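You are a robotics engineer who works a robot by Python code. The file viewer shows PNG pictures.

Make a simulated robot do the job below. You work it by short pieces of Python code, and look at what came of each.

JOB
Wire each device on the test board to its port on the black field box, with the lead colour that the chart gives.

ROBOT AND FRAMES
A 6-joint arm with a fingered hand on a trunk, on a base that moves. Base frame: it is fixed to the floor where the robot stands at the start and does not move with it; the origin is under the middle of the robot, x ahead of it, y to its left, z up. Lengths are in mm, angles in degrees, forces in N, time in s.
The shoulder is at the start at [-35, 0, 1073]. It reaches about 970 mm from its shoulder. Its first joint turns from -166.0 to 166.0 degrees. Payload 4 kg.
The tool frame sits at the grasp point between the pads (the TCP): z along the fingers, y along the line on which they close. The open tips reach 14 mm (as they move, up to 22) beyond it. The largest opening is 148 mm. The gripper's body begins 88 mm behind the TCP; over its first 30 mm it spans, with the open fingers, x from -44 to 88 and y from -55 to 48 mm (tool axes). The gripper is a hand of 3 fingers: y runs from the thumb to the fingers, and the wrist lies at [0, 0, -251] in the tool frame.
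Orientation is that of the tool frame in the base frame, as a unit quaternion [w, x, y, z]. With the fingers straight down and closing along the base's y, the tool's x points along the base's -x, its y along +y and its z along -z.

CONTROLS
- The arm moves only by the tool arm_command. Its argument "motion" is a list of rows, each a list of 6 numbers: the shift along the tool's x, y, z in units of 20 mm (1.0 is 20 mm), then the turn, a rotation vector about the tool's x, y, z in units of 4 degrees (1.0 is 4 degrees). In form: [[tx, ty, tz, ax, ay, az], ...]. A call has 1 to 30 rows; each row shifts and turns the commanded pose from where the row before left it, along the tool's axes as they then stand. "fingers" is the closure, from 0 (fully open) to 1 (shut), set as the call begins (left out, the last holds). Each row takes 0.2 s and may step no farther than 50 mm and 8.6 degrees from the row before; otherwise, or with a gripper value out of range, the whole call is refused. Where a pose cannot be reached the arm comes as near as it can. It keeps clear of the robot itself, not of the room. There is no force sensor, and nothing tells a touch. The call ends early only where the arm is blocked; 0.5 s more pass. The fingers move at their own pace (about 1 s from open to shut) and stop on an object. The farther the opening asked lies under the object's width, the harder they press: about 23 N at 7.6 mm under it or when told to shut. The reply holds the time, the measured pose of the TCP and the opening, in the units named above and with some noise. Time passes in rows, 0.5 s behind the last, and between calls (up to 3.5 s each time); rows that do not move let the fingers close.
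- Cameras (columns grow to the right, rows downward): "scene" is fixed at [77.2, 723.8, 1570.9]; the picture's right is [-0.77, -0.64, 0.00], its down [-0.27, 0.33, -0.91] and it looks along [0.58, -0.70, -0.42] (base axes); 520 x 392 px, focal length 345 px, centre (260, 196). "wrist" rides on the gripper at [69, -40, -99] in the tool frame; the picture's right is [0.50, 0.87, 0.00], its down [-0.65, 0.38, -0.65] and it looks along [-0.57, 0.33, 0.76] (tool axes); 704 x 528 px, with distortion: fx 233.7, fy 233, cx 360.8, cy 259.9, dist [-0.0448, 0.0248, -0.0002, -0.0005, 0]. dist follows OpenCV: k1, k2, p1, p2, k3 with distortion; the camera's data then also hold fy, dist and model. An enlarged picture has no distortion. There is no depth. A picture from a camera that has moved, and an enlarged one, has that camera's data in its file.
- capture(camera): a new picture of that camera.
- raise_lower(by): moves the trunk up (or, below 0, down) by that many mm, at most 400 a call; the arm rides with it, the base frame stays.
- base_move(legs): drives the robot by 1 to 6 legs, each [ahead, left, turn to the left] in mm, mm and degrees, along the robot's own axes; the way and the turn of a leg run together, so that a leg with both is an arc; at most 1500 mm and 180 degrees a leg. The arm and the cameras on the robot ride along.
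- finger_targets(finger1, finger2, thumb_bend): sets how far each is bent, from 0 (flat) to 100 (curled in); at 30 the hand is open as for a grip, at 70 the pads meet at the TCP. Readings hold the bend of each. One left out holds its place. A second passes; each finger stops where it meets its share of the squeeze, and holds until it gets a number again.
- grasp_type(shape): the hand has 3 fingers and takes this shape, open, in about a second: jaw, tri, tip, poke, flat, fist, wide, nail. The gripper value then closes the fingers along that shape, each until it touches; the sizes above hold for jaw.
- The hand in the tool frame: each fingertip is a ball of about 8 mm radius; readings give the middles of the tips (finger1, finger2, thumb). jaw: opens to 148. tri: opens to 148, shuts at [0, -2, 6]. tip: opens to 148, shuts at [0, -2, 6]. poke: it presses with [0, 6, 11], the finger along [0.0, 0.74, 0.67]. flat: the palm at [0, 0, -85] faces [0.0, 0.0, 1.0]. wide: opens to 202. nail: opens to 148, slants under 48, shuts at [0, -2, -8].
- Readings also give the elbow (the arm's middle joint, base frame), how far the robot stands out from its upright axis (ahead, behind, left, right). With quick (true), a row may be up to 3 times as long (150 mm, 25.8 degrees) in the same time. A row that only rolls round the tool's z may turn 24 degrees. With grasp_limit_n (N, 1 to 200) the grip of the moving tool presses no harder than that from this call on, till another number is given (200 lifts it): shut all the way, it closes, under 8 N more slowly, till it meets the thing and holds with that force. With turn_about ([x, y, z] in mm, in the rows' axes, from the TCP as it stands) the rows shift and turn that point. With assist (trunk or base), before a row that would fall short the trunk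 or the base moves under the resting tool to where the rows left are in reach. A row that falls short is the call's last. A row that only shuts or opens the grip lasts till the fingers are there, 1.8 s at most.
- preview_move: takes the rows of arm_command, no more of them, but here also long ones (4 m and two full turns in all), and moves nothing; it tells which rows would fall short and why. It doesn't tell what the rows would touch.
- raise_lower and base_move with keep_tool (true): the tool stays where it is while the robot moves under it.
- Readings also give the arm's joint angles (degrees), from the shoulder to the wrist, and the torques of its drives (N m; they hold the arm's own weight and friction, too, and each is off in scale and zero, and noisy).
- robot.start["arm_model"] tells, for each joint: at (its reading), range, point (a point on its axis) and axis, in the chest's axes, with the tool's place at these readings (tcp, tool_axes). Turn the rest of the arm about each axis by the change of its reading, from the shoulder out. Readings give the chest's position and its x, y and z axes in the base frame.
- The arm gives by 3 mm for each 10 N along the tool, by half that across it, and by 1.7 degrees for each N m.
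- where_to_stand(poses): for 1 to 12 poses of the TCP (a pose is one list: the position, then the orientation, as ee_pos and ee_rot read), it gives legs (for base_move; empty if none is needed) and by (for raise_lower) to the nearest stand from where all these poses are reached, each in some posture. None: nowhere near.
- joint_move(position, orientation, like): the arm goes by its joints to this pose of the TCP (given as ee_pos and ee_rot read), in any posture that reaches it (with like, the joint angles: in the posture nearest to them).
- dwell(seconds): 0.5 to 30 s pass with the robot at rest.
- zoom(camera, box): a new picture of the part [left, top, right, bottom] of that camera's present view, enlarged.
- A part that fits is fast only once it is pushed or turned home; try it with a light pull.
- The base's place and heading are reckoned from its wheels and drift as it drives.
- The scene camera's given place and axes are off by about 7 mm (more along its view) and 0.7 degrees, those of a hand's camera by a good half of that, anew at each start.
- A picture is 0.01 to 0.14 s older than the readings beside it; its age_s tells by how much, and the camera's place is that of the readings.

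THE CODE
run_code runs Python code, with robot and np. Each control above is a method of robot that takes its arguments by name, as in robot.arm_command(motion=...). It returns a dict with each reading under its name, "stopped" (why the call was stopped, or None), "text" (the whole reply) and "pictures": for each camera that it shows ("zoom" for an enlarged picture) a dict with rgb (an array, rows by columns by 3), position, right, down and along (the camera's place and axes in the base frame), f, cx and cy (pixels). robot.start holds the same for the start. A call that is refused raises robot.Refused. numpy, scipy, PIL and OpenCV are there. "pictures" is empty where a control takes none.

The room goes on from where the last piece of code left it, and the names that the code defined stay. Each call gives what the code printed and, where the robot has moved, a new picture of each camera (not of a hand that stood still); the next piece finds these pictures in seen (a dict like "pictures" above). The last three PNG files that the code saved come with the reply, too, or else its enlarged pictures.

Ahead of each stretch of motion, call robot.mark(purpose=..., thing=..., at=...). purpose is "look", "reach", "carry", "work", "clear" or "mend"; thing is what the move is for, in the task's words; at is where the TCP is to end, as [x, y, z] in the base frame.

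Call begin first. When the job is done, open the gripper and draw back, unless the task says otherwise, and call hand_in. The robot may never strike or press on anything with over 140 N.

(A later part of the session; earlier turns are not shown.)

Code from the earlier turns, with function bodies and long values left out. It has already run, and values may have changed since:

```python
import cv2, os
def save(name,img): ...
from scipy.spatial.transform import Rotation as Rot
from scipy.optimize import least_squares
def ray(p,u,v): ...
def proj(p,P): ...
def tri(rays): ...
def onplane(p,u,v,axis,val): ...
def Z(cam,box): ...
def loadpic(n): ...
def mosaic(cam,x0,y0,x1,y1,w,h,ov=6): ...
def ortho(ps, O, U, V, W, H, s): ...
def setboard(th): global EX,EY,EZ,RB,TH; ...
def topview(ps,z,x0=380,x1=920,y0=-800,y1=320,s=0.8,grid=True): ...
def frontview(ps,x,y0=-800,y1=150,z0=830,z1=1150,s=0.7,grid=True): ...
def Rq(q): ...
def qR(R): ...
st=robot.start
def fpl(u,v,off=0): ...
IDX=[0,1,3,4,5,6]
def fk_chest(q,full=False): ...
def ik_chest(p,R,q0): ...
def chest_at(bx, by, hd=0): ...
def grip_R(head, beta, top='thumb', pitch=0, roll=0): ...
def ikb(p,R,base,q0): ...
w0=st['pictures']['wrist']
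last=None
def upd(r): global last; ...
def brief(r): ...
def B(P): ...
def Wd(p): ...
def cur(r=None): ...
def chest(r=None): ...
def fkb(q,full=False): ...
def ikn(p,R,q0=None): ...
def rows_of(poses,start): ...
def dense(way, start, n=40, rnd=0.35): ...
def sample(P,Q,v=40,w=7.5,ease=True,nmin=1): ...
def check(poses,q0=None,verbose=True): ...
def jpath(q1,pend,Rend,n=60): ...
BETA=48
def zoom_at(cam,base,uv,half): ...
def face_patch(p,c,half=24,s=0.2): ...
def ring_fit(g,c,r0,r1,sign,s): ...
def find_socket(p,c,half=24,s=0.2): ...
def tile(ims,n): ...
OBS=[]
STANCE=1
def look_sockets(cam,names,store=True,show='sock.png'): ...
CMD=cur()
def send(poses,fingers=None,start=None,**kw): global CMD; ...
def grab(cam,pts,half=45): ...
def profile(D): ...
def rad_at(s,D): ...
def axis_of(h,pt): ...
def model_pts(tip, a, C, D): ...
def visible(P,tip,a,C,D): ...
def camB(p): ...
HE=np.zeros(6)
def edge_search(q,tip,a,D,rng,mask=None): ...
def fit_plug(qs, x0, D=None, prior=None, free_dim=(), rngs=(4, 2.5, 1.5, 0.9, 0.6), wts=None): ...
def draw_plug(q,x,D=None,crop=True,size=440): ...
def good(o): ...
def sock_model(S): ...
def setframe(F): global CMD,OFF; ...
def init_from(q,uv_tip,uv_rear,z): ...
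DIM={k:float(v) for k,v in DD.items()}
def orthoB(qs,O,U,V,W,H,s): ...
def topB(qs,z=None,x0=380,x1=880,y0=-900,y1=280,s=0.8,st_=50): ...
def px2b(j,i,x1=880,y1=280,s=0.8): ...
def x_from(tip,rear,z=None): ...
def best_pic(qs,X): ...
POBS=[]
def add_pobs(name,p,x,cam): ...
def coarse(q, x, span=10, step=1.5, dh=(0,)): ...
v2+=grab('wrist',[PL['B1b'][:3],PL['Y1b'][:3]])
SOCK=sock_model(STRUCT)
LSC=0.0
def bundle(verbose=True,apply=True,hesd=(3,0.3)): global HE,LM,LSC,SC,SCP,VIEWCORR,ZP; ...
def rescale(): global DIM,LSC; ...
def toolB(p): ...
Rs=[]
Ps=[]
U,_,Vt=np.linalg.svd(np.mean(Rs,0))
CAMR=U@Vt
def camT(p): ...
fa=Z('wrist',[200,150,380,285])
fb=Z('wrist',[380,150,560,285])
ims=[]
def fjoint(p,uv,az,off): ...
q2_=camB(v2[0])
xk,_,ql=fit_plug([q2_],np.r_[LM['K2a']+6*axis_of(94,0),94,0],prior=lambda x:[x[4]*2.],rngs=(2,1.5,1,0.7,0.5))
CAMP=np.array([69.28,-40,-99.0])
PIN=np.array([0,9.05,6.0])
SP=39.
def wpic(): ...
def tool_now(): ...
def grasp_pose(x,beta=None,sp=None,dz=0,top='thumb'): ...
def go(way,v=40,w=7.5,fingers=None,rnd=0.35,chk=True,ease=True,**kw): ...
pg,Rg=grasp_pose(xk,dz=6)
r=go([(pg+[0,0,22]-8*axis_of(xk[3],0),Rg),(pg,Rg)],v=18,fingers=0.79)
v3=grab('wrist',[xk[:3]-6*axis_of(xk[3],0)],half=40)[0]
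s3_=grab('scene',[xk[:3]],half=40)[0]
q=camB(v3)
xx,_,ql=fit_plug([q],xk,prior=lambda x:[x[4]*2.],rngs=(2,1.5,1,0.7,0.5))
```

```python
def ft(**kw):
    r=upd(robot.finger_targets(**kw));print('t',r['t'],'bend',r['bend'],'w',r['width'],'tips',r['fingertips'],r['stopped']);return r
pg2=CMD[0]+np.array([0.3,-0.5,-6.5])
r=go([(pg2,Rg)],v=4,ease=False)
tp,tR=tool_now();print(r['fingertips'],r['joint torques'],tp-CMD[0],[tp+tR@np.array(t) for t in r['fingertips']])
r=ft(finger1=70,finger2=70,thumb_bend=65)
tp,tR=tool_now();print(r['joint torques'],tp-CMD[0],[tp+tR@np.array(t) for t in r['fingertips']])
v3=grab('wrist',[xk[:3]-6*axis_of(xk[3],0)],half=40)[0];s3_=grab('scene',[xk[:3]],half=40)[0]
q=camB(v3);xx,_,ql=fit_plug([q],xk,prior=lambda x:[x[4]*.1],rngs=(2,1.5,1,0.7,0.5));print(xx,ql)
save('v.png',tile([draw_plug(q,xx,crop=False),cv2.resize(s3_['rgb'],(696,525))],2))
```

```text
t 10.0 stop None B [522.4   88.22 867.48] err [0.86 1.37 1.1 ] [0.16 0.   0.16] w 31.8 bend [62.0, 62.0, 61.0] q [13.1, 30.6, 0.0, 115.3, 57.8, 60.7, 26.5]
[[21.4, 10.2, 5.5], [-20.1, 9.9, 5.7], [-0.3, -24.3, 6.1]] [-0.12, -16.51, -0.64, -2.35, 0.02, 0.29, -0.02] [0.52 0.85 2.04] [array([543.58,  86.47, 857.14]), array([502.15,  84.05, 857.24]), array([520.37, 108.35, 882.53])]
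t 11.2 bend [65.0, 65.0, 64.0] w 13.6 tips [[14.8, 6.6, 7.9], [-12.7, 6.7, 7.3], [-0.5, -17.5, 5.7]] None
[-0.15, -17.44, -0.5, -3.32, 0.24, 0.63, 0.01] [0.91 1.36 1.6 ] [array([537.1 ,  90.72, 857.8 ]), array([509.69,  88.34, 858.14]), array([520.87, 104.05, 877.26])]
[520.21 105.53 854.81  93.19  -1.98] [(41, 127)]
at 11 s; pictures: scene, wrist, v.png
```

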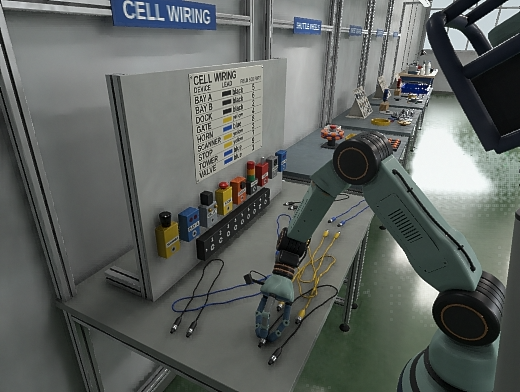

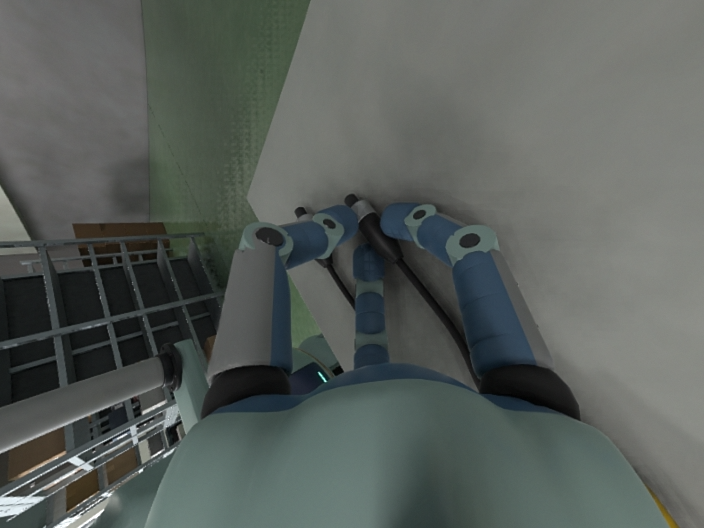

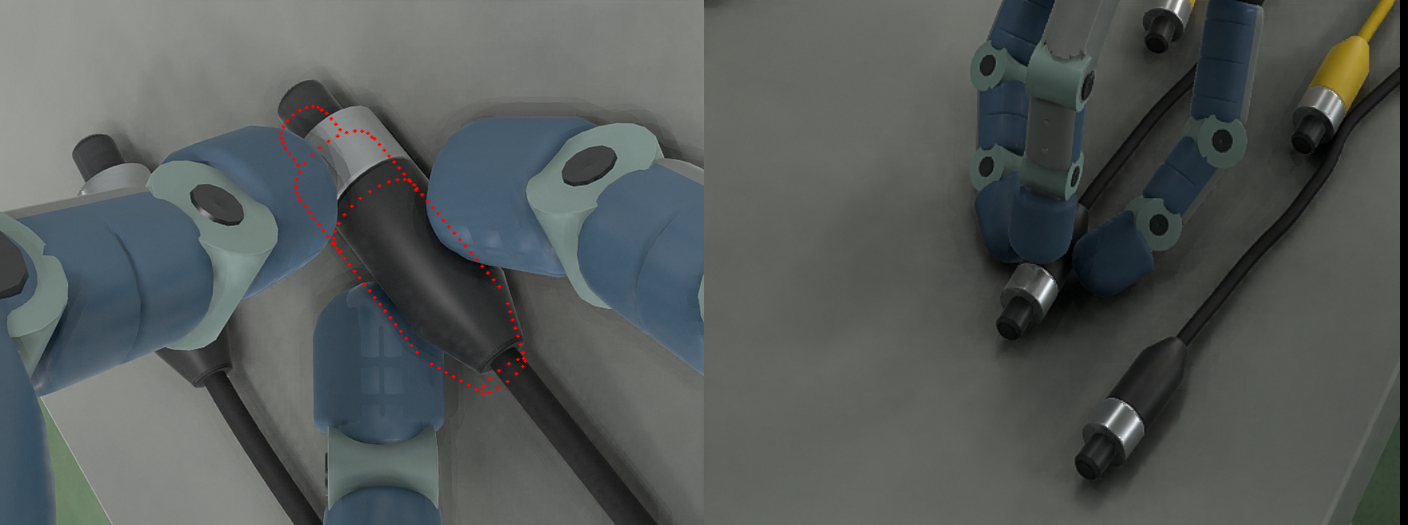

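```python
def finger_chain(tips):
    out=[]
    for k,t in enumerate(tips):
        t=np.array(t,float);az=np.radians([30,150,-90][k]);er=np.array([np.cos(az),np.sin(az),0]);ez=np.array([0,0,1.]);r=t@er
        sl=np.radians(np.interp(r,[8,29,82],[62,47,-11] if k<2 else [48,26,-11]))
        j3=t+21*(np.sin(sl)*er-np.cos(sl)*ez);j2=np.interp(r,[8,29,82],[48,56,65])*er-39.5*ez
        dors=np.cos(sl)*er+np.sin(sl)*ez
        out.append((t+2*dors,j3,j2,35*er-88*ez))
    return out
def seg_dist(P,C,a,b):
    # distance between the sight lines P->C and the segment a-b, by sampling
    S=a+(b-a)*np.linspace(0,1,9)[:,None];d=C-P;L=np.linalg.norm(d,axis=1);d=d/L[:,None]
    w=S[None]-P[:,None];t=np.clip((w*d[:,None]).sum(2),0,L[:,None])
    return np.linalg.norm(w-t[...,None]*d[:,None],axis=2).min(1)
def with_occ(q,tp=None,tR=None,tips=None):
    if tp is None: tp,tR=tool_now()
    ch=[[tp+tR@np.array(v) for v in f] for f in finger_chain(tips or last['fingertips'])]
    def occ(P,C):
        m=np.zeros(len(P),bool)
        for t,j3,j2,b in ch:
            m|=(seg_dist(P,C,t,j3)<10.8)|(seg_dist(P,C,j3,j2)<11.5)|(seg_dist(P,C,j2,b)<13)
        return m
    q['occ']=occ;return q
def coarse3(q,x,dirs,spans,step=1.0,dh=(0,),dp=(0,)):
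    g=cv2.GaussianBlur(np.sqrt(q['rgb'].astype(np.float32)+8)*16,(0,0),max(1,0.4*q['f']/((x[:3]-q['position'])@q['along'])))
    gx=cv2.Sobel(g,cv2.CV_32F,1,0);gy=cv2.Sobel(g,cv2.CV_32F,0,1);best=(-1,x)
    ds=np.array([i*np.array(dirs[0])+j*np.array(dirs[1]) for i in np.arange(-spans[0],spans[0]+.01,step) for j in np.arange(-spans[1],spans[1]+.01,step)])
    for h in dh:
      for pp in dp:
        a=axis_of(x[3]+h,x[4]+pp);c=x[:3]-19*axis_of(x[3],x[4])+19*a;tip=c+20*a
        P,T,K=model_pts(tip,a,q['position'],DIM);v=visible(P,tip,a,q['position'],DIM)
        if q.get('occ') is not None: v&=~q['occ'](P,q['position'])
        if v.sum()<10: continue
        P,T=P[v],T[v]
        uv=proj(q,P);t2=proj(q,P+0.1*T)-uv;t2/=np.linalg.norm(t2,axis=1)[:,None]+1e-9;n=np.stack([-t2[:,1],t2[:,0]],1)
        U=proj(q,(P[None]+ds[:,None]).reshape(-1,3)).reshape(len(ds),-1,2).astype(np.float32)
        ex=cv2.remap(gx,U[...,0],U[...,1],cv2.INTER_LINEAR);ey=cv2.remap(gy,U[...,0],U[...,1],cv2.INTER_LINEAR)
        en=np.linalg.norm(ex*n[None,:,0:1]+ey*n[None,:,1:2],axis=2);et=np.linalg.norm(ex*n[None,:,1:2]-ey*n[None,:,0:1],axis=2)
        s=np.sqrt(np.maximum(en-et,0)).sum(1)/(len(P)+20);k=s.argmax()
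        if s[k]>best[0]: best=(s[k],np.r_[c+ds[k],x[3]+h,x[4]+pp])
    return best[1]
def x_in_hand(tp,tR,hold):
    c=tp+tR@hold[0];a=tR@hold[1]
    return np.r_[c,np.degrees(np.arctan2(a[1],a[0])),np.degrees(np.arcsin(a[2]))]
def hold_of(tp,tR,x): return tR.T@(x[:3]-tp),tR.T@axis_of(x[3],x[4])
def nominal_hold(beta=None,sp=None):
    b=np.radians(BETA if beta is None else beta);a=np.array([0,-np.cos(b),np.sin(b)]);return np.array([0,7.,7.])+((SP if sp is None else sp)-20)*a,a
def describe(hold):
    c,a=hold;t=np.array(last['fingertips']);m=(t[0]+t[1])/2;s=20+(c-m)@a;off=m-(c-(s-20)*a)
    print('hold c',c,'beta %.1f yaw %.1f'%(np.degrees(np.arctan2(a[2],-a[1])),np.degrees(np.arcsin(a[0]))),'pinch at s=%.1f'%s,'off axis',off)
def see_hold(hold,scene=True,wide=True,show='v.png'):
    tp,tR=tool_now();x=x_in_hand(tp,tR,hold);a=axis_of(x[3],x[4])
    q=with_occ(camB(grab('wrist',[x[:3]-4*a],half=32)[0]),tp,tR)
    if wide:
        up=np.cross(a,np.cross([0,0,1],a));up/=np.linalg.norm(up)
        x=coarse3(q,x,(a,up),(7,4),dh=(-4,0,4),dp=(-18,-12,-6,0,6,12,18))
    x,_,ql=fit_plug([q],x,rngs=(2,1.5,1,0.7,0.5));h=hold_of(tp,tR,x);print('plug',x,ql);describe(h)
    ims=[draw_plug(q,x,crop=False)]
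    if scene:
        qs=with_occ(camB(grab('scene',[x[:3]],half=40)[0]),tp,tR);ims.append(cv2.resize(draw_plug(qs,x,crop=False),(696,525),interpolation=cv2.INTER_CUBIC))
    if show: save(show,tile(ims,2))
    return h,x
hold,xw=see_hold(nominal_hold(),show='v0.png')
robot.mark(purpose='carry',thing='black lead, first plug, to port 2',at=[float(v) for v in Wd([800,-189,910])])
r=go([(CMD[0]+[3,-5,45],CMD[1])],v=12)
print(r['fingertips'])
hold,xw=see_hold(hold)
```

```text
plug [523.38 107.39 856.19  91.28  -0.49] [(73, 127)]
hold c [ 2.25 -3.88 22.08] beta 48.8 yaw 2.6 pinch at s=37.9 off axis [-0.39 -1.23 -1.06]
t 12.6 stop None B [524.88  83.27 912.88] err [0.35 1.41 1.5 ] [0.16 0.   0.16] w 13.7 bend [65.0, 65.0, 64.0] q [13.8, 25.2, 0.0, 114.9, 54.8, 64.2, 31.7]
[[14.8, 6.6, 7.9], [-13.3, 7.4, 9.5], [-0.5, -17.5, 5.7]]
plug [524.98 102.22 898.57  90.57   1.17] [(77, 127)]
hold c [ 1.8  -3.6  23.23] beta 47.1 yaw 3.3 pinch at s=37.9 off axis [-0.03 -1.56 -1.45]
at 13 s; pictures: scene, wrist, v0.png, v.png
```

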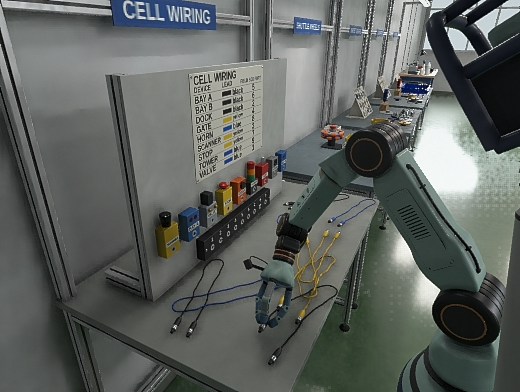

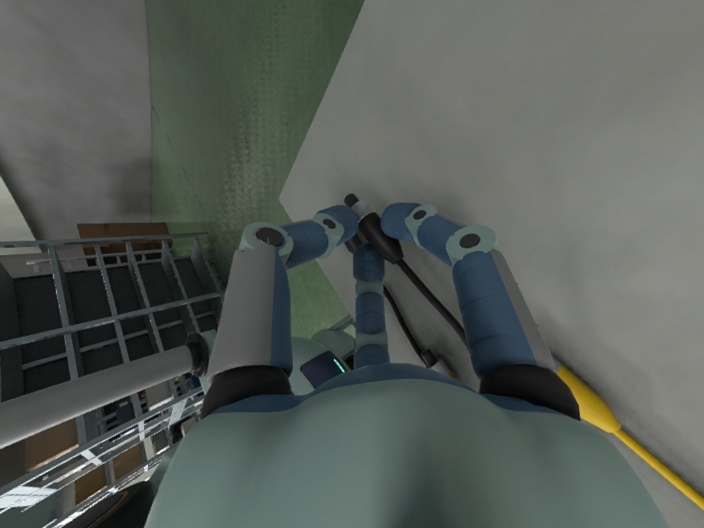

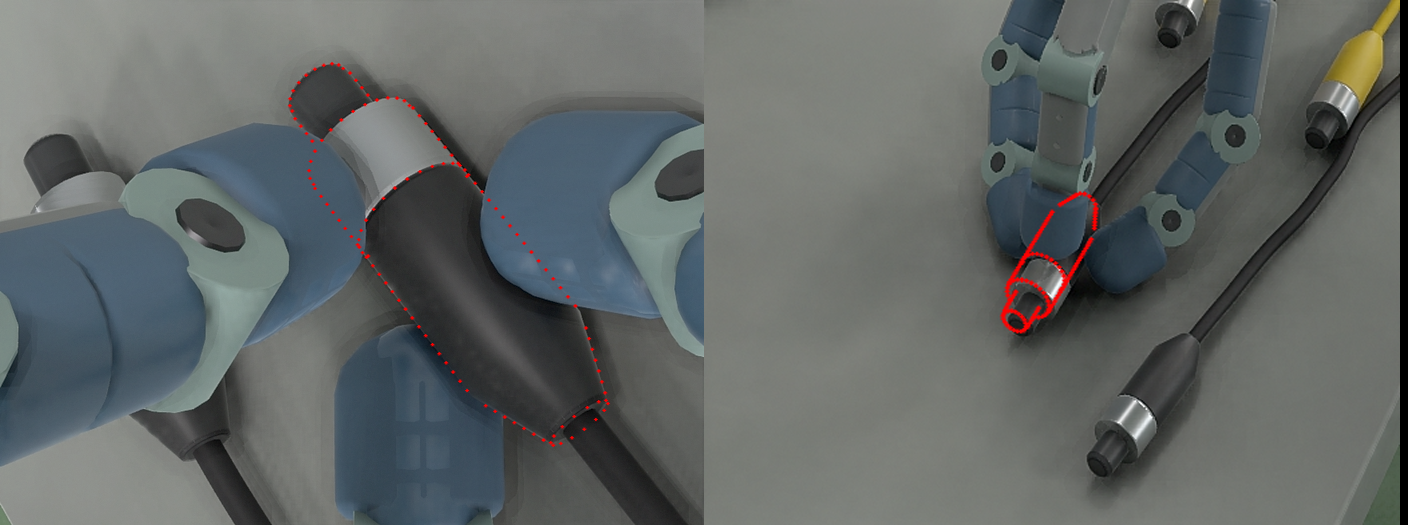

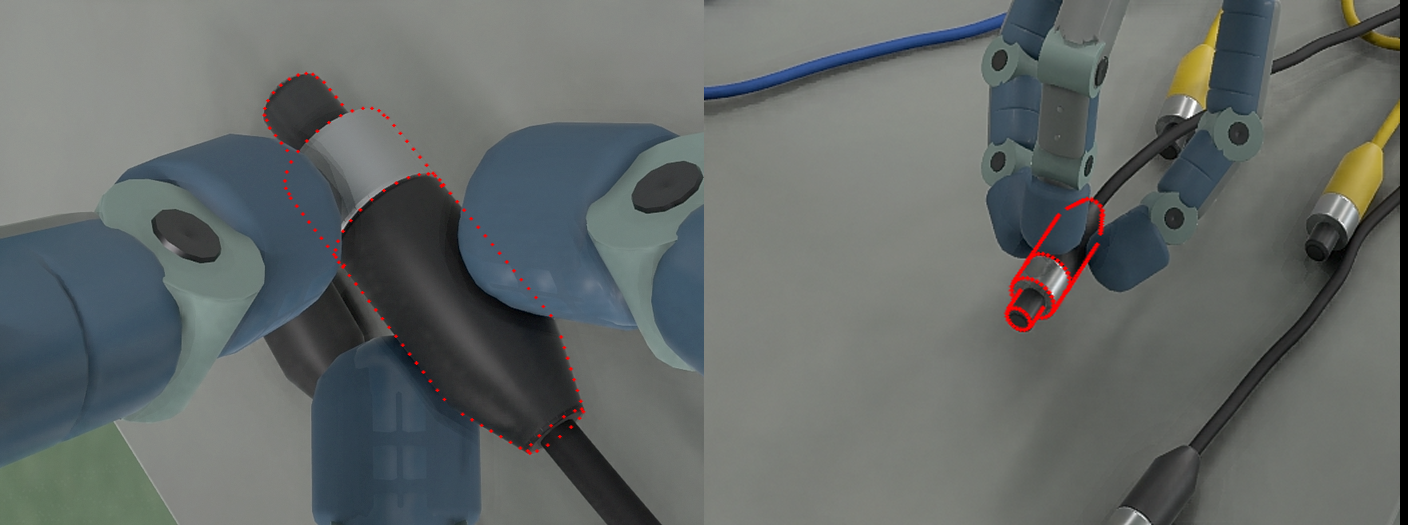

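```python
def align_R(hold,Rn):
    a=Rn@hold[1];ax=np.cross(a,[1,0,0]);s=np.linalg.norm(ax)
    return Rn if s<1e-9 else Rot.from_rotvec(ax/s*np.arctan2(s,a[0])).as_matrix()@Rn
def pose_for(hold,tipW,Rn):
    R=align_R(hold,Rn);return np.array(tipW,float)-R@(hold[0]+20*hold[1]),R
pi,Ri=pose_for(hold,SOCK['2']-[22,0,0],grip_R(0,BETA))
mid=(np.array([610,-90,950.]),grip_R(45,BETA))
way=[mid,(pi-[45,0,-12],grip_R(5,BETA)),(pi,Ri)]
P,Q=dense(way,CMD);poses=sample(P,Q,v=35,w=7.5);ok,Qs=check(poses);print(Qs.round(0))
```

```text
ik ok True n 14 end [ 23.  34.   0.  97. 101.  22.  63.] min [14. 21.  0. 97. 55. 22. 32.] max [ 31.  34.   0. 117. 104.  64.  63.] maxstep 6.1
[[ 14.  25.   0. 115.  55.  64.  32.]
 [ 16.  25.   0. 116.  56.  64.  32.]
 [ 19.  24.   0. 116.  59.  63.  34.]
 [ 23.  23.   0. 117.  62.  61.  35.]
 [ 26.  22.   0. 117.  66.  60.  37.]
 [ 28.  22.   0. 117.  69.  58.  40.]
 [ 30.  21.   0. 117.  73.  56.  42.]
 [ 31.  21.   0. 116.  77.  53.  45.]
 [ 31.  22.   0. 115.  81.  49.  47.]
 [ 30.  23.   0. 114.  86.  44.  49.]
 [ 29.  24.   0. 112.  92.  39.  51.]
 [ 28.  26.   0. 110.  98.  34.  52.]
 [ 26.  28.   0. 106. 104.  28.  54.]
 [ 24.  32.   0. 100. 104.  23.  59.]
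 [ 23.  34.   0.  97. 101.  22.  63.]]
at 13 s; pictures: none, as the robot has not moved
```

```python
r=send(poses)
print(r['joint torques'],r['fingertips'])
hold,xw=see_hold(hold)
def look_sockets(cam,names,store=True,show='sock.png',half=16,quiet=False):
    base=robot.capture(camera=cam)['pictures'][cam];base['cam']=cam;bq=camB(base);vis=[];out={}
    for n in names:
        c=SOCK[n]
        if (c-bq['position'])@bq['along']<20: continue
        uv=proj(bq,c);H,W=base['rgb'].shape[:2]
        if not(8<uv[0]<W-8 and 8<uv[1]<H-8): continue
        if cam=='wrist':
            if with_occ({},*toolB(base))['occ'](c[None],bq['position'])[0] and n not in names[:1]: continue
            if uv[1]>375+0.0022*(uv[0]-370)**2: continue
        hh=np.abs(proj(bq,[c+[0,a_,b_] for a_ in(-half,half) for b_ in(-half,half)])-uv).max()*1.35
        p=zoom_at(cam,base,uv,hh);p['cam']=cam;q=camB(p);d=find_socketB(q,c,half)
        cv2.putText(d['vis'],n,(3,14),0,0.5,(0,255,0),1);vis.append(d['vis'])
        if not quiet: print(n,'outer',d['o']-c,round(d['ro'],2),round(d['qo'],2),'inner',d['i']-c,round(d['ri'],2),round(d['qi'],2),'m',round(d['m'],2))
        Rc=np.stack([p['right'],p['down'],p['along']],1);Rb=np.stack([q['right'],q['down'],q['along']],1)
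        ob=dict(cam=cam,name=n,stance=STANCE,t=last['t'],pos=np.array(p['position']),Rc=Rc,ee=(np.array(last['ee_pos']),Rq(last['ee_rot'])),off=d['i']-c,**{k:d[k] for k in('ro','ri','qo','qi','m')})
        for k in'oi':
            v=Rb.T@(d[k]-q['position']);ob['x'+k]=v[:2]/v[2]
        out[n]=ob
        if store and not any(o['cam']==cam and o['name']==n and o['t']==ob['t'] for o in OBS): OBS.append(ob)
    if vis and show: save(show,tile(vis,8))
    return out
def find_socketB(q,c,half=16,s=0.2):
    n=int(2*half/s)+1
    im=orthoB([q],c+np.array([0,half,half]),[0,-1,0],[0,0,-1],n,n,s);g=cv2.GaussianBlur(im.astype(np.float32),(0,0),1.0)
    yy,xx=np.mgrid[-45:46,-45:46]*s;r=np.hypot(xx,yy)
    T=np.where(r<4.9,0,1).astype(np.float32);M=(r<9).astype(np.float32)
    m=cv2.matchTemplate(g.min(2),T,cv2.TM_CCOEFF_NORMED,mask=M);m=np.nan_to_num(m,nan=0,posinf=0,neginf=0)
    i,j=np.unravel_index(m.argmax(),m.shape);c0=np.array([j+45.,i+45.])
    co,ro,qo=ring_fit(g,c0,8.3,12.5,0,s)
    ci,ri,qi=ring_fit(g,c0,3.0,7.0,1,s)
    f=lambda cc:c+np.array([0,half-cc[0]*s,half-cc[1]*s])
    vis=im.copy()
    for cc,r_ in((co,ro),(ci,ri)): cv2.circle(vis,tuple(int(round(x*16)) for x in cc),int(r_/s*16),(255,0,0),1,cv2.LINE_AA,4)
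    return dict(o=f(co),i=f(ci),ro=ro,ri=ri,qo=qo,qi=qi,m=float(m.max()),vis=vis)
_=look_sockets('wrist',['2']+[n for n in SOCK if n!='2'])
```

```text
t 15.9 stop None B [ 780.33 -188.85  915.08] err [ 0.87 -0.23  0.91] [ 0.07 -0.03 -0.11] w 13.9 bend [65.0, 65.0, 64.0] q [22.4, 33.7, 0.0, 96.1, 100.0, 21.4, 64.0]
[0.74, -21.63, -0.52, -6.2, 0.21, 0.38, 0.02] [[14.8, 6.6, 7.9], [-13.3, 7.4, 9.5], [-0.5, -17.5, 5.7]]
plug [ 800.07 -188.57  902.42    1.88   -1.3 ] [(73, 127)]
hold c [ 1.54 -3.61 23.27] beta 48.6 yaw 1.3 pinch at s=38.0 off axis [-0.37 -1.27 -1.11]
2 outer [ 0.   -2.47  2.22] 10.36 1.0 inner [ 0.   -2.29  1.94] 4.88 1.0 m 0.97
SCANNER outer [ 0.   -6.73 -0.12] 10.34 0.67 inner [ 0.   -6.57 -0.15] 4.89 1.0 m 0.98
BAY A outer [ 0.   -5.16  0.05] 10.34 0.85 inner [ 0.   -4.93 -0.08] 4.88 1.0 m 0.98
3 outer [ 0.   -1.44  2.36] 10.31 1.0 inner [ 0.   -1.37  2.14] 4.87 1.0 m 0.98
VALVE outer [ 0.   -3.33  0.22] 10.25 0.99 inner [ 0.   -3.16  0.04] 4.86 1.0 m 0.98
at 16 s; pictures: scene, wrist, v.png, sock.png
```

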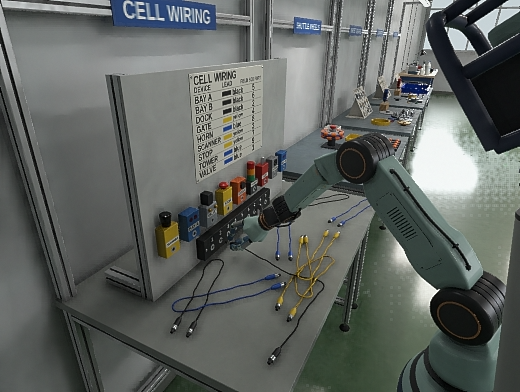

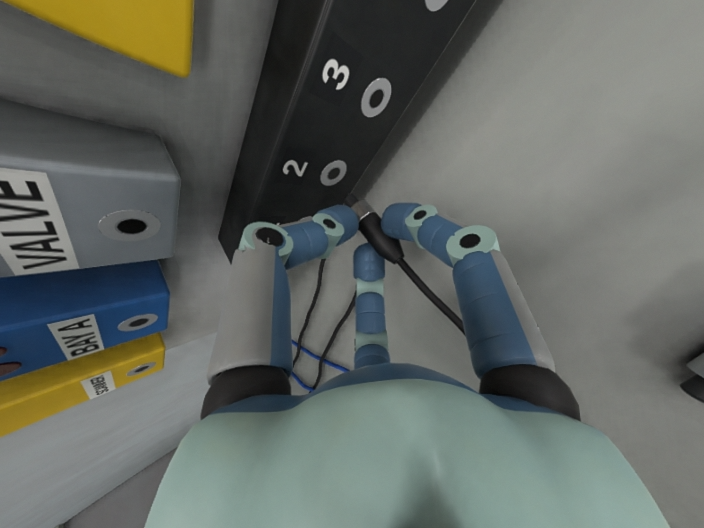

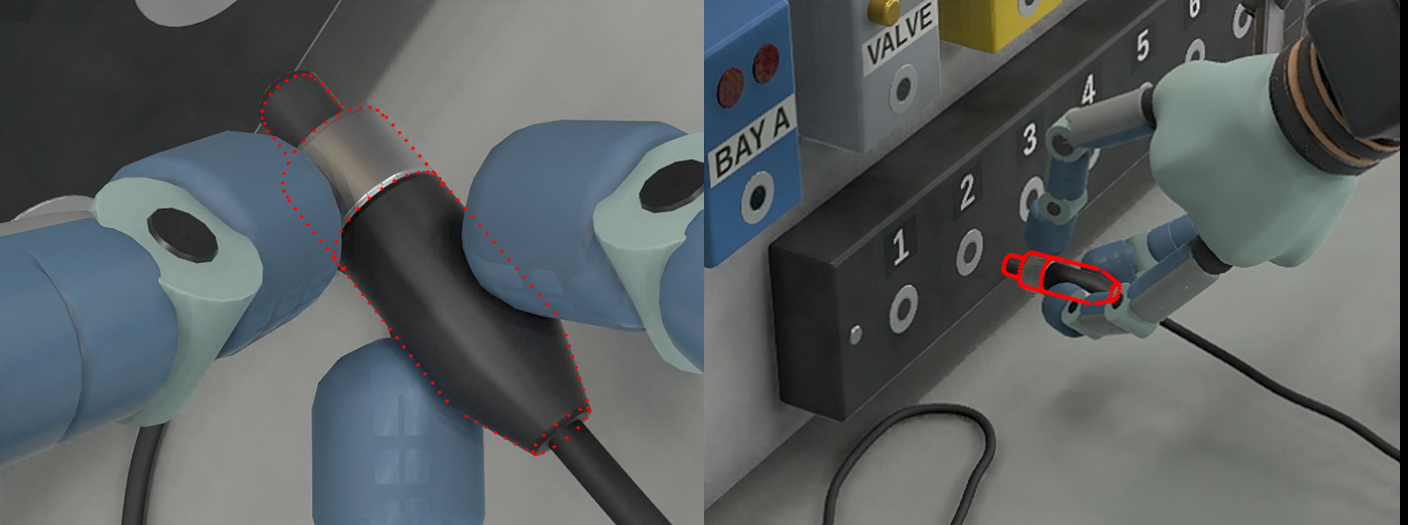

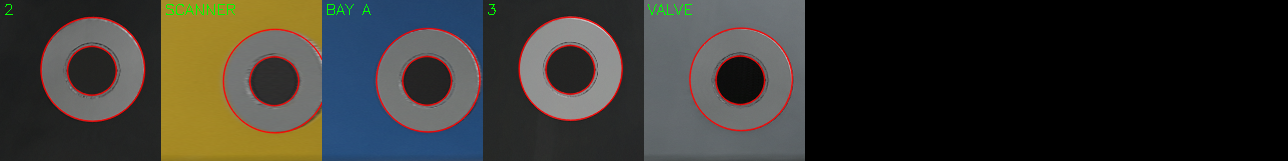

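```python
x=bundle();rescale();print(DIM);print(VIEWCORR)
_=look_sockets('wrist',['2']+[n for n in SOCK if n!='2'],store=False,show=None)
tp,tR=tool_now();x=x_in_hand(tp,tR,hold);a=axis_of(x[3],x[4])
pw=grab('wrist',[x[:3]-4*a],half=26)[0];ps_=grab('scene',[x[:3]],half=30)[0]
q=with_occ(camB(pw),tp,tR);qs=with_occ(camB(ps_),tp,tR)
xa,_,ql=fit_plug([q],x,rngs=(1.5,1.2,1,0.7,0.5));print(xa,ql,'tip',xa[:3]+20*axis_of(*xa[3:])-SOCK['2'])
xb,_,ql=fit_plug([q,qs],xa,rngs=(1.5,1.2,1,0.7,0.5));print(xb,ql,'tip',xb[:3]+20*axis_of(*xb[3:])-SOCK['2'])
save('v.png',tile([draw_plug(q,xa,size=600),draw_plug(qs,xa,size=600)],2))
save('v2.png',tile([draw_plug(q,xb,size=600),draw_plug(qs,xb,size=600)],2))
```

```text
HE [-6.59  5.79 -7.6   0.15  0.2   0.16] sd [0.41 0.39 0.75 0.05 0.06 0.08]
scene [ 6.83  7.13 -3.4  -0.57  0.56 -0.03] [0.99 0.36 0.89 0.02 0.05 0.02]
ZP,scale% [855.17   0.03] [0.28 0.26]
stance 1 [ 1.33 -7.06  3.84 12.45] [0.27 1.   0.78 0.09]
rms 0.3688735955335421 0.2134684402781642 0.35936366474709497 1.3239323146257593 view rms [0.16 0.15 0.53 0.02 0.02 0.01]
{'rn': np.float64(4.380032632805515), 'ln': np.float64(9.966082229596024), 'rt': np.float64(7.6161798771663385), 'lt': np.float64(21.443098666696283), 'rb': np.float64(7.674732695103664), 'lb': np.float64(44.21751867293005), 're': np.float64(3.8673495903968282), 'le': np.float64(53.99411477682298)}
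{1.8: array([-0.28,  0.01,  0.68,  0.  , -0.01,  0.01]), 5.1: array([-0.01,  0.05, -0.73, -0.02,  0.04, -0.01]), 7.8: array([ 0.09, -0.23,  0.23,  0.03,  0.  , -0.01]), 15.9: array([ 0.12,  0.2 , -0.27, -0.01, -0.02,  0.01])}
2 outer [ 0.   -0.27  0.41] 10.51 1.0 inner [ 0.   -0.1   0.12] 4.95 1.0 m 0.96
SCANNER outer [ 0.   -0.91 -0.27] 10.66 0.9 inner [ 0.   -0.53 -0.29] 4.96 1.0 m 0.97
BAY A outer [ 0.   -0.77 -0.13] 10.52 1.0 inner [ 0.   -0.51 -0.26] 4.95 1.0 m 0.97
3 outer [ 0.   -0.02  0.47] 10.48 1.0 inner [0.   0.05 0.25] 4.94 1.0 m 0.97
VALVE outer [ 0.   -0.43 -0.01] 10.42 0.99 inner [ 0.   -0.26 -0.17] 4.93 1.0 m 0.97
[ 798.6  -187.35  902.48    0.84    0.28] [(78, 127)] tip [-22.4    2.24   1.58]
[ 798.67 -186.97  901.73    0.98   -0.13] [(58, 127), (69, 131)] tip [-22.33   2.67   0.69]
at 16 s; pictures: v.png, v2.png
```

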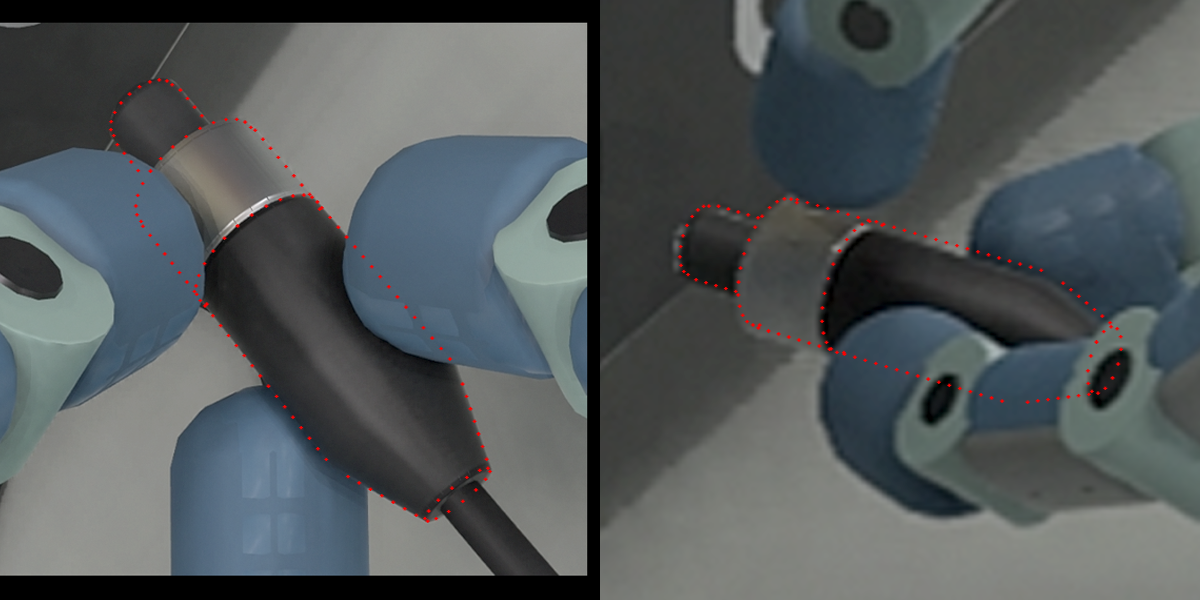

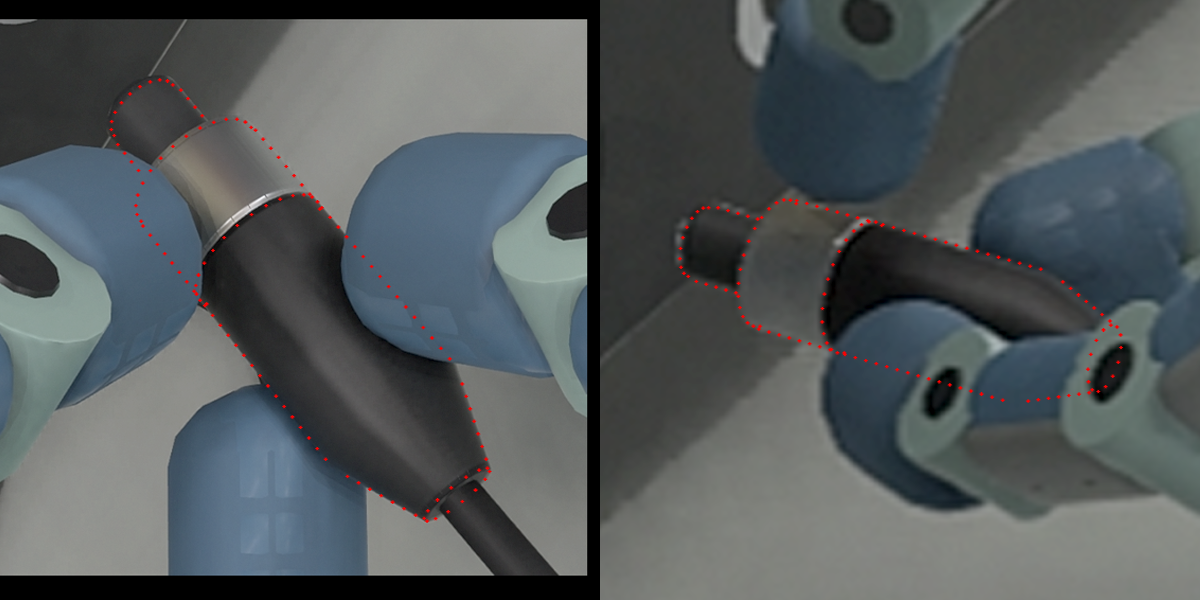

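```python
def meas(name,hold,wide=False,scene=True,show='v.png',hs=26):
    tp,tR=tool_now();x=x_in_hand(tp,tR,hold);a=axis_of(x[3],x[4])
    pw=grab('wrist',[x[:3]-2*a],half=hs)[0];q=with_occ(camB(pw),tp,tR)
    if wide:
        up=np.cross(a,np.cross([0,0,1],a));up/=np.linalg.norm(up)
        x=coarse3(q,x,(a,up),(7,4),dh=(-4,0,4),dp=(-12,-6,0,6,12))
    S=SOCK[name]
    o0=q['occ'];q['occ']=lambda P,C:o0(P,C)|(P[:,0]>S[0]-0.5)
    xa,_,ql=fit_plug([q],x,rngs=(2,1.5,1.2,1,0.7,0.5));tip=xa[:3]+20*axis_of(*xa[3:]);print('wrist: tip',tip-S,'ang',xa[3:],ql)
    ims=[draw_plug(q,xa,size=560)];xb=xa
    if scene:
        qs=with_occ(camB(grab('scene',[x[:3]],half=30)[0]),tp,tR);o1=qs['occ'];qs['occ']=lambda P,C:o1(P,C)|(P[:,0]>S[0]-0.5)
        xb,_,ql=fit_plug([q,qs],xa,rngs=(1.5,1.2,1,0.7,0.5));print('both: tip',xb[:3]+20*axis_of(*xb[3:])-S,'ang',xb[3:],ql)
        ims.append(draw_plug(qs,xa,size=560))
    h=hold_of(tp,tR,xa);describe(h)
    if show: save(show,tile(ims,2))
    return h,xa,xb
hold=hold_of(tp,tR,xa);describe(hold)
robot.mark(purpose='work',thing='black lead, first plug, into port 2',at=[float(v) for v in Wd(CMD[0]+[33,-2.5,-1])])
r=go([(CMD[0]+[8,-2.5,-1.0],CMD[1]),(CMD[0]+[19.4,-2.5,-1.0],CMD[1])],v=7)
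print(r['joint torques'])
hold,xa,xb=meas('2',hold)
_=look_sockets('wrist',['2']+[n for n in SOCK if n!='2'])
```

```text
hold c [ 1.6  -3.96 20.75] beta 47.0 yaw 2.4 pinch at s=36.3 off axis [-0.16 -0.15 -0.13]
t 17.5 stop None B [ 798.73 -190.28  910.46] err [-0.07 -0.37 -0.89] [ 0.   -0.03  0.04] w 13.9 bend [65.0, 65.0, 64.0] q [21.9, 36.0, 0.0, 91.6, 95.0, 20.8, 69.7]
[0.86, -22.5, -0.58, -6.44, 0.28, 0.29, -0.02]
wrist: tip [-4.41 -1.34  0.1 ] ang [0.17 0.91] [(79, 129)]
both: tip [-3.53 -0.49 -1.41] ang [0.25 0.43] [(64, 127), (65, 131)]
hold c [ 1.73 -4.07 20.53] beta 46.4 yaw 3.1 pinch at s=36.2 off axis [-0.1  -0.11 -0.1 ]
2 outer [ 0.   -0.58 -0.59] 10.6 0.72 inner [ 0.   -0.27 -1.05] 4.98 0.78 m 0.8
SCANNER outer [ 0.    0.86 -0.42] 10.77 0.79 inner [ 0.    1.32 -0.44] 5.01 1.0 m 0.97
BAY A outer [ 0.    0.4  -0.16] 10.63 0.96 inner [ 0.    0.71 -0.3 ] 4.99 1.0 m 0.97
3 outer [ 0.   -0.83 -0.63] 10.61 1.0 inner [ 0.   -0.75 -0.88] 5.0 1.0 m 0.97
VALVE outer [ 0.   -0.11  0.05] 10.52 1.0 inner [ 0.    0.06 -0.14] 4.99 1.0 m 0.97
at 18 s; pictures: scene, wrist, v.png, sock.png
```

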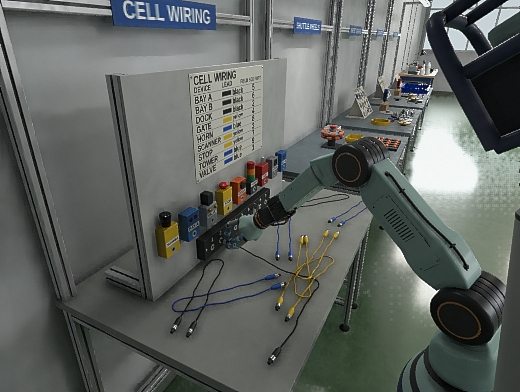

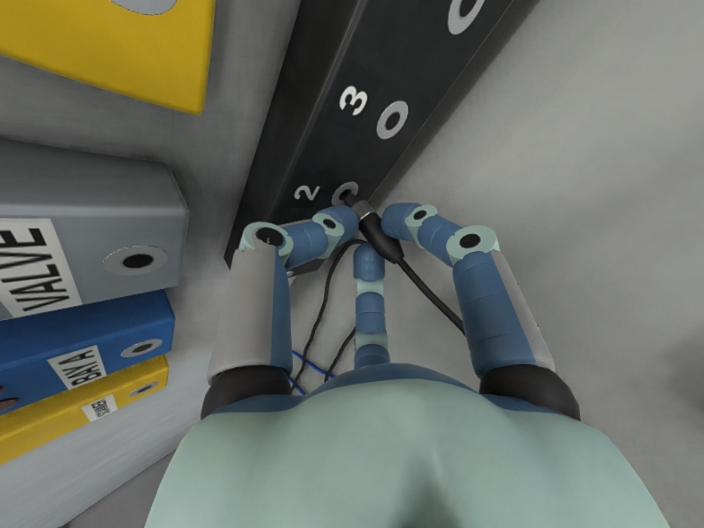

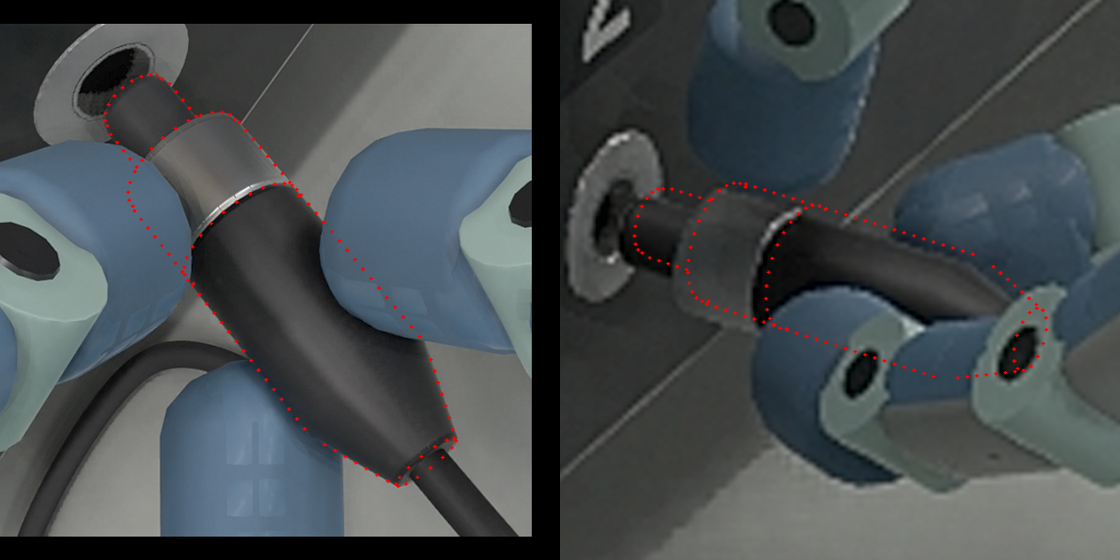

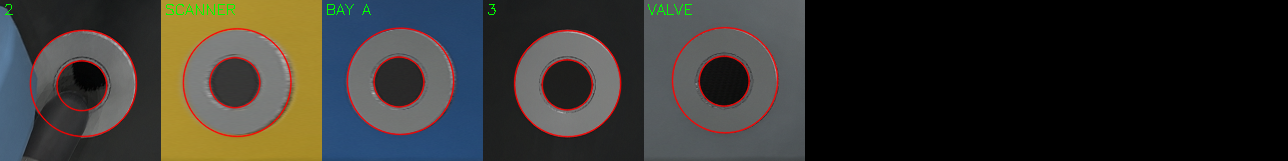

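```python
DV=None
_camB=camB
def camB(p):
    q=_camB(p)
    if DV is not None and p.get('cam','wrist')=='wrist' and np.allclose(p['position'],DV[0]):
        dR=Rot.from_rotvec(np.radians(DV[1][3:])).as_matrix()
        q.update(position=q['position']+DV[1][:3],right=dR@q['right'],down=dR@q['down'],along=dR@q['along'])
    return q
def tool_now():
    p=wpic();tp,tR=toolB(p)
    if DV is not None and np.allclose(p['position'],DV[0]):
        dR=Rot.from_rotvec(np.radians(DV[1][3:])).as_matrix();c=_camB(p)['position']
        return c+DV[1][:3]+dR@(tp-c),dR@tR
    return tp,tR
FILLED=set()
def localize(first=None,sd=(0.8,0.08),half=16,show=None,quiet=True,store=True):
    global DV
    DV=None
    names=[n for n in SOCK if n not in FILLED]
    if first: names=[first]+[n for n in names if n!=first]
    ob=look_sockets('wrist',names,show=show,quiet=quiet,half=half,store=store);ob=[o for o in ob.values() if good(o)]
    p=wpic();q=_camB(p);Rc=np.stack([q['right'],q['down'],q['along']],1)
    if not ob: print('no sockets');return None
    X=np.array([SOCK[o['name']] for o in ob]);xi=np.array([o['xi'] for o in ob])
    def res(d):
        c=(X-q['position']-d[:3])@(Rot.from_rotvec(np.radians(d[3:])).as_matrix()@Rc)
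        res.e=((c[:,:2]/c[:,2:]-xi)*c[:,2:]/(0.04+np.linalg.norm(c,axis=1)[:,None]*0.00025)).ravel()
        return np.r_[res.e,d[:3]/sd[0],d[3:]/sd[1]]
    f=least_squares(res,np.zeros(6),loss='soft_l1',f_scale=2);res(f.x)
    print('localize',[o['name'] for o in ob],f.x,'rms %.2f'%res.e.std())
    DV=(np.array(p['position']),f.x);return f.x
localize()
hold,xa,xb=meas('2',hold)
print(tool_now()[0]-CMD[0])
```

```text
localize ['SCANNER', 'BAY A', '3', 'VALVE'] [ 0.63  0.7  -0.14  0.08 -0.02  0.01] rms 0.18
wrist: tip [-3.69 -0.58  0.32] ang [0.02 1.17] [(75, 129)]
both: tip [-3.23  0.1  -0.94] ang [0.54 0.25] [(69, 127), (70, 131)]
hold c [ 1.7  -3.95 20.83] beta 46.2 yaw 3.2 pinch at s=36.4 off axis [-0.02 -0.36 -0.35]
[0.45 0.68 0.77]
at 18 s; pictures: v.png
```

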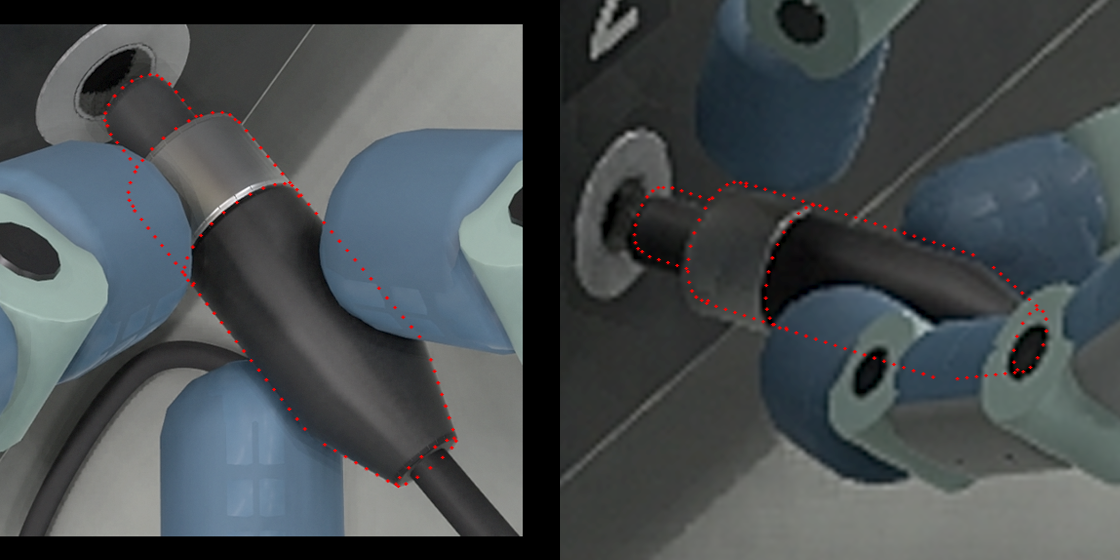

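```python
tq0=np.array(last['joint torques'])
def force(t0,t1=None):
    t1=np.array(last['joint torques']) if t1 is None else t1
    q=np.array(last['joint angles'],float);p0,_=fkb(q);J=[]
    for i in IDX:
        d=q.copy();d[i]+=0.1;J.append((fkb(d)[0]-p0)/np.radians(0.1)/1000)
    J=np.array(J);w=1/np.array([1,1.2,0.8,.3,.3,.3])
    return np.linalg.lstsq(J*w[:,None],(t1-t0)[IDX]*w,rcond=None)[0]
r=go([(CMD[0]+[2,0,0.6],CMD[1]),(CMD[0]+[15,0,0.6],CMD[1])],v=3)
print(r['joint torques'],force(tq0),r['fingertips'])
localize();hold2,xa,xb=meas('2',hold,wide=True)
print(tool_now()[0]-CMD[0])
```

```text
t 20.2 stop None B [ 812.96 -189.84  912.76] err [-0.84  0.07  0.81] [-0.01 -0.1  -0.14] w 13.5 bend [65.0, 65.0, 64.0] q [21.3, 37.4, 0.0, 88.3, 90.3, 20.2, 75.1]
[0.66, -22.67, -0.58, -6.85, 0.36, 0.34, -0.05] [1.12 0.03 0.02] [[11.6, 7.9, 8.5], [-13.0, 6.3, 9.2], [-0.5, -17.5, 5.7]]
localize ['SCANNER', 'BAY A', '3', 'VALVE'] [ 0.22  0.29 -1.05  0.02 -0.   -0.05] rms 0.27
wrist: tip [ 2.32  0.05 -0.44] ang [0.   8.41] [(52, 129)]
both: tip [ 2.26 -0.07 -0.23] ang [-0.17  8.72] [(53, 131), (34, 131)]
hold c [ 0.84  4.88 18.31] beta 38.8 yaw 3.2 pinch at s=27.7 off axis [-1.11 -3.8  -4.62]
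[-0.44  0.9   1.69]
at 21 s; pictures: scene, wrist, v.png
```

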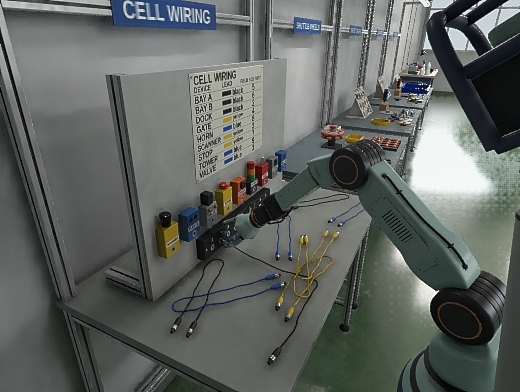

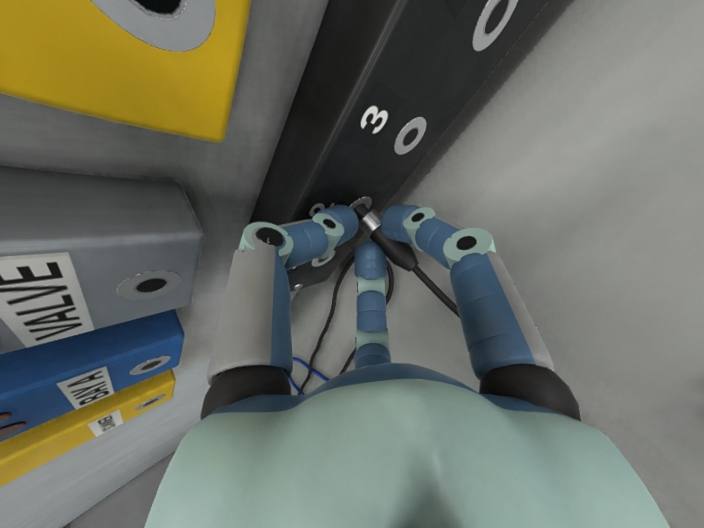

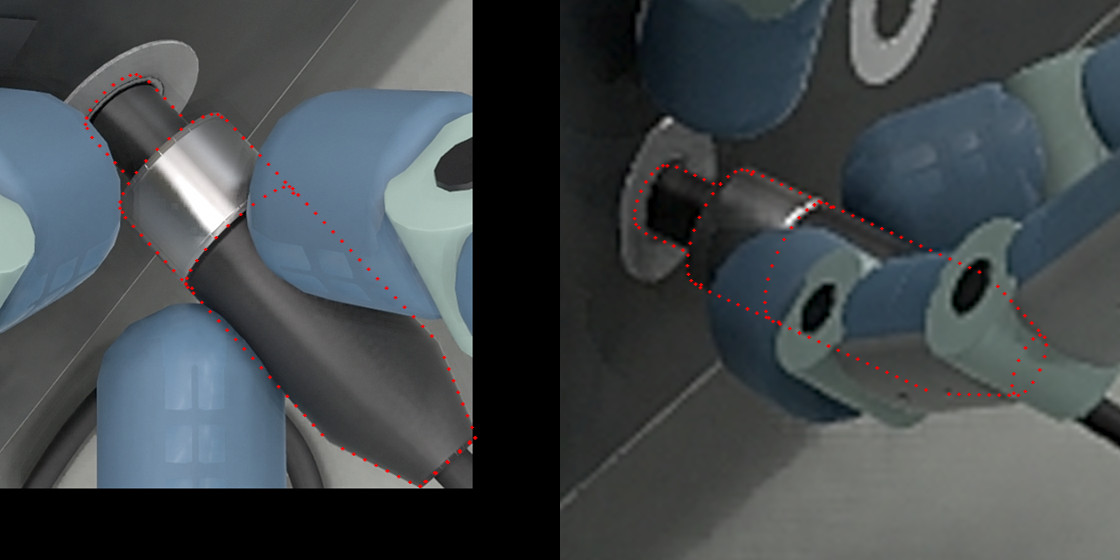

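```python
robot.mark(purpose='mend',thing='black lead, first plug, in port 2',at=[float(v) for v in Wd(CMD[0]+[2,0,3.5])])
hold=hold2
r=ft(thumb_bend=68)
r=go([(CMD[0]+[0,0,3.3],CMD[1])],v=1.5,ease=False)
print(r['joint torques'],force(tq0),r['fingertips'])
localize();hold,xa,xb=meas('2',hold,wide=True,show='v0.png')
print(tool_now()[0]-CMD[0])
r=go([(CMD[0]+[2,0,0],CMD[1])],v=1,ease=False)
print(r['joint torques'],force(tq0),r['fingertips'])
localize();hold,xa,xb=meas('2',hold,wide=True)
print(tool_now()[0]-CMD[0])
```

```text
t 21.4 bend [65.0, 65.0, 68.0] w 8.6 tips [[12.7, 8.3, 7.6], [-11.1, 7.0, 8.9], [0.2, -12.7, 6.0]] None
t 22.5 stop None B [ 814.7  -189.41  915.46] err [0.9  0.51 0.21] [ 0.02 -0.21 -0.03] w 7.4 bend [66.0, 66.0, 68.0] q [21.3, 37.2, 0.0, 88.1, 89.4, 20.2, 76.1]
[1.34, -21.99, -0.62, -6.89, 0.32, 0.22, -0.05] [ 1.53 -0.68 -0.69] [[11.9, 7.1, 7.3], [-11.0, 7.4, 9.5], [0.2, -12.7, 6.0]]
localize ['SCANNER', 'BAY A', '3', 'VALVE'] [ 0.9   0.46  0.18  0.09 -0.02  0.04] rms 0.23
wrist: tip [ 1.98 -0.4   0.42] ang [0.35 8.68] [(48, 131)]
both: tip [ 2.13 -0.04 -0.1 ] ang [0.78 8.02] [(44, 129), (22, 131)]
hold c [ 1.16  7.17 18.61] beta 38.7 yaw 2.9 pinch at s=26.5 off axis [-0.38 -4.96 -6.18]
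[0.52 0.71 1.03]
t 23.2 stop None B [ 816.78 -190.17  916.16] err [ 0.98 -0.26  0.91] [ 0.   -0.03  0.04] w 7.3 bend [66.0, 66.0, 68.0] q [21.3, 37.3, 0.0, 87.8, 88.6, 20.2, 77.0]
[0.28, -21.8, -0.58, -7.36, 0.26, 0.23, 0.05] [ 4.05 -0.35 -1.75] [[10.0, 8.5, 9.1], [-9.8, 6.2, 10.3], [0.2, -12.7, 6.0]]
localize ['SCANNER', 'BAY A', '3', 'VALVE'] [-0.38  0.96 -1.01  0.03  0.03  0.06] rms 0.22
wrist: tip [ 1.78 -0.56  0.72] ang [-0.99 13.46] [(39, 126)]
both: tip [ 1.97 -0.12 -0.16] ang [-0.39 12.3 ] [(40, 126), (10, 131)]
hold c [ 0.89  9.18 19.3 ] beta 33.8 yaw 4.1 pinch at s=23.9 off axis [-0.51 -5.03 -7.45]
[-0.46  0.8   1.64]
at 25 s; pictures: scene, wrist, v0.png, v.png
```

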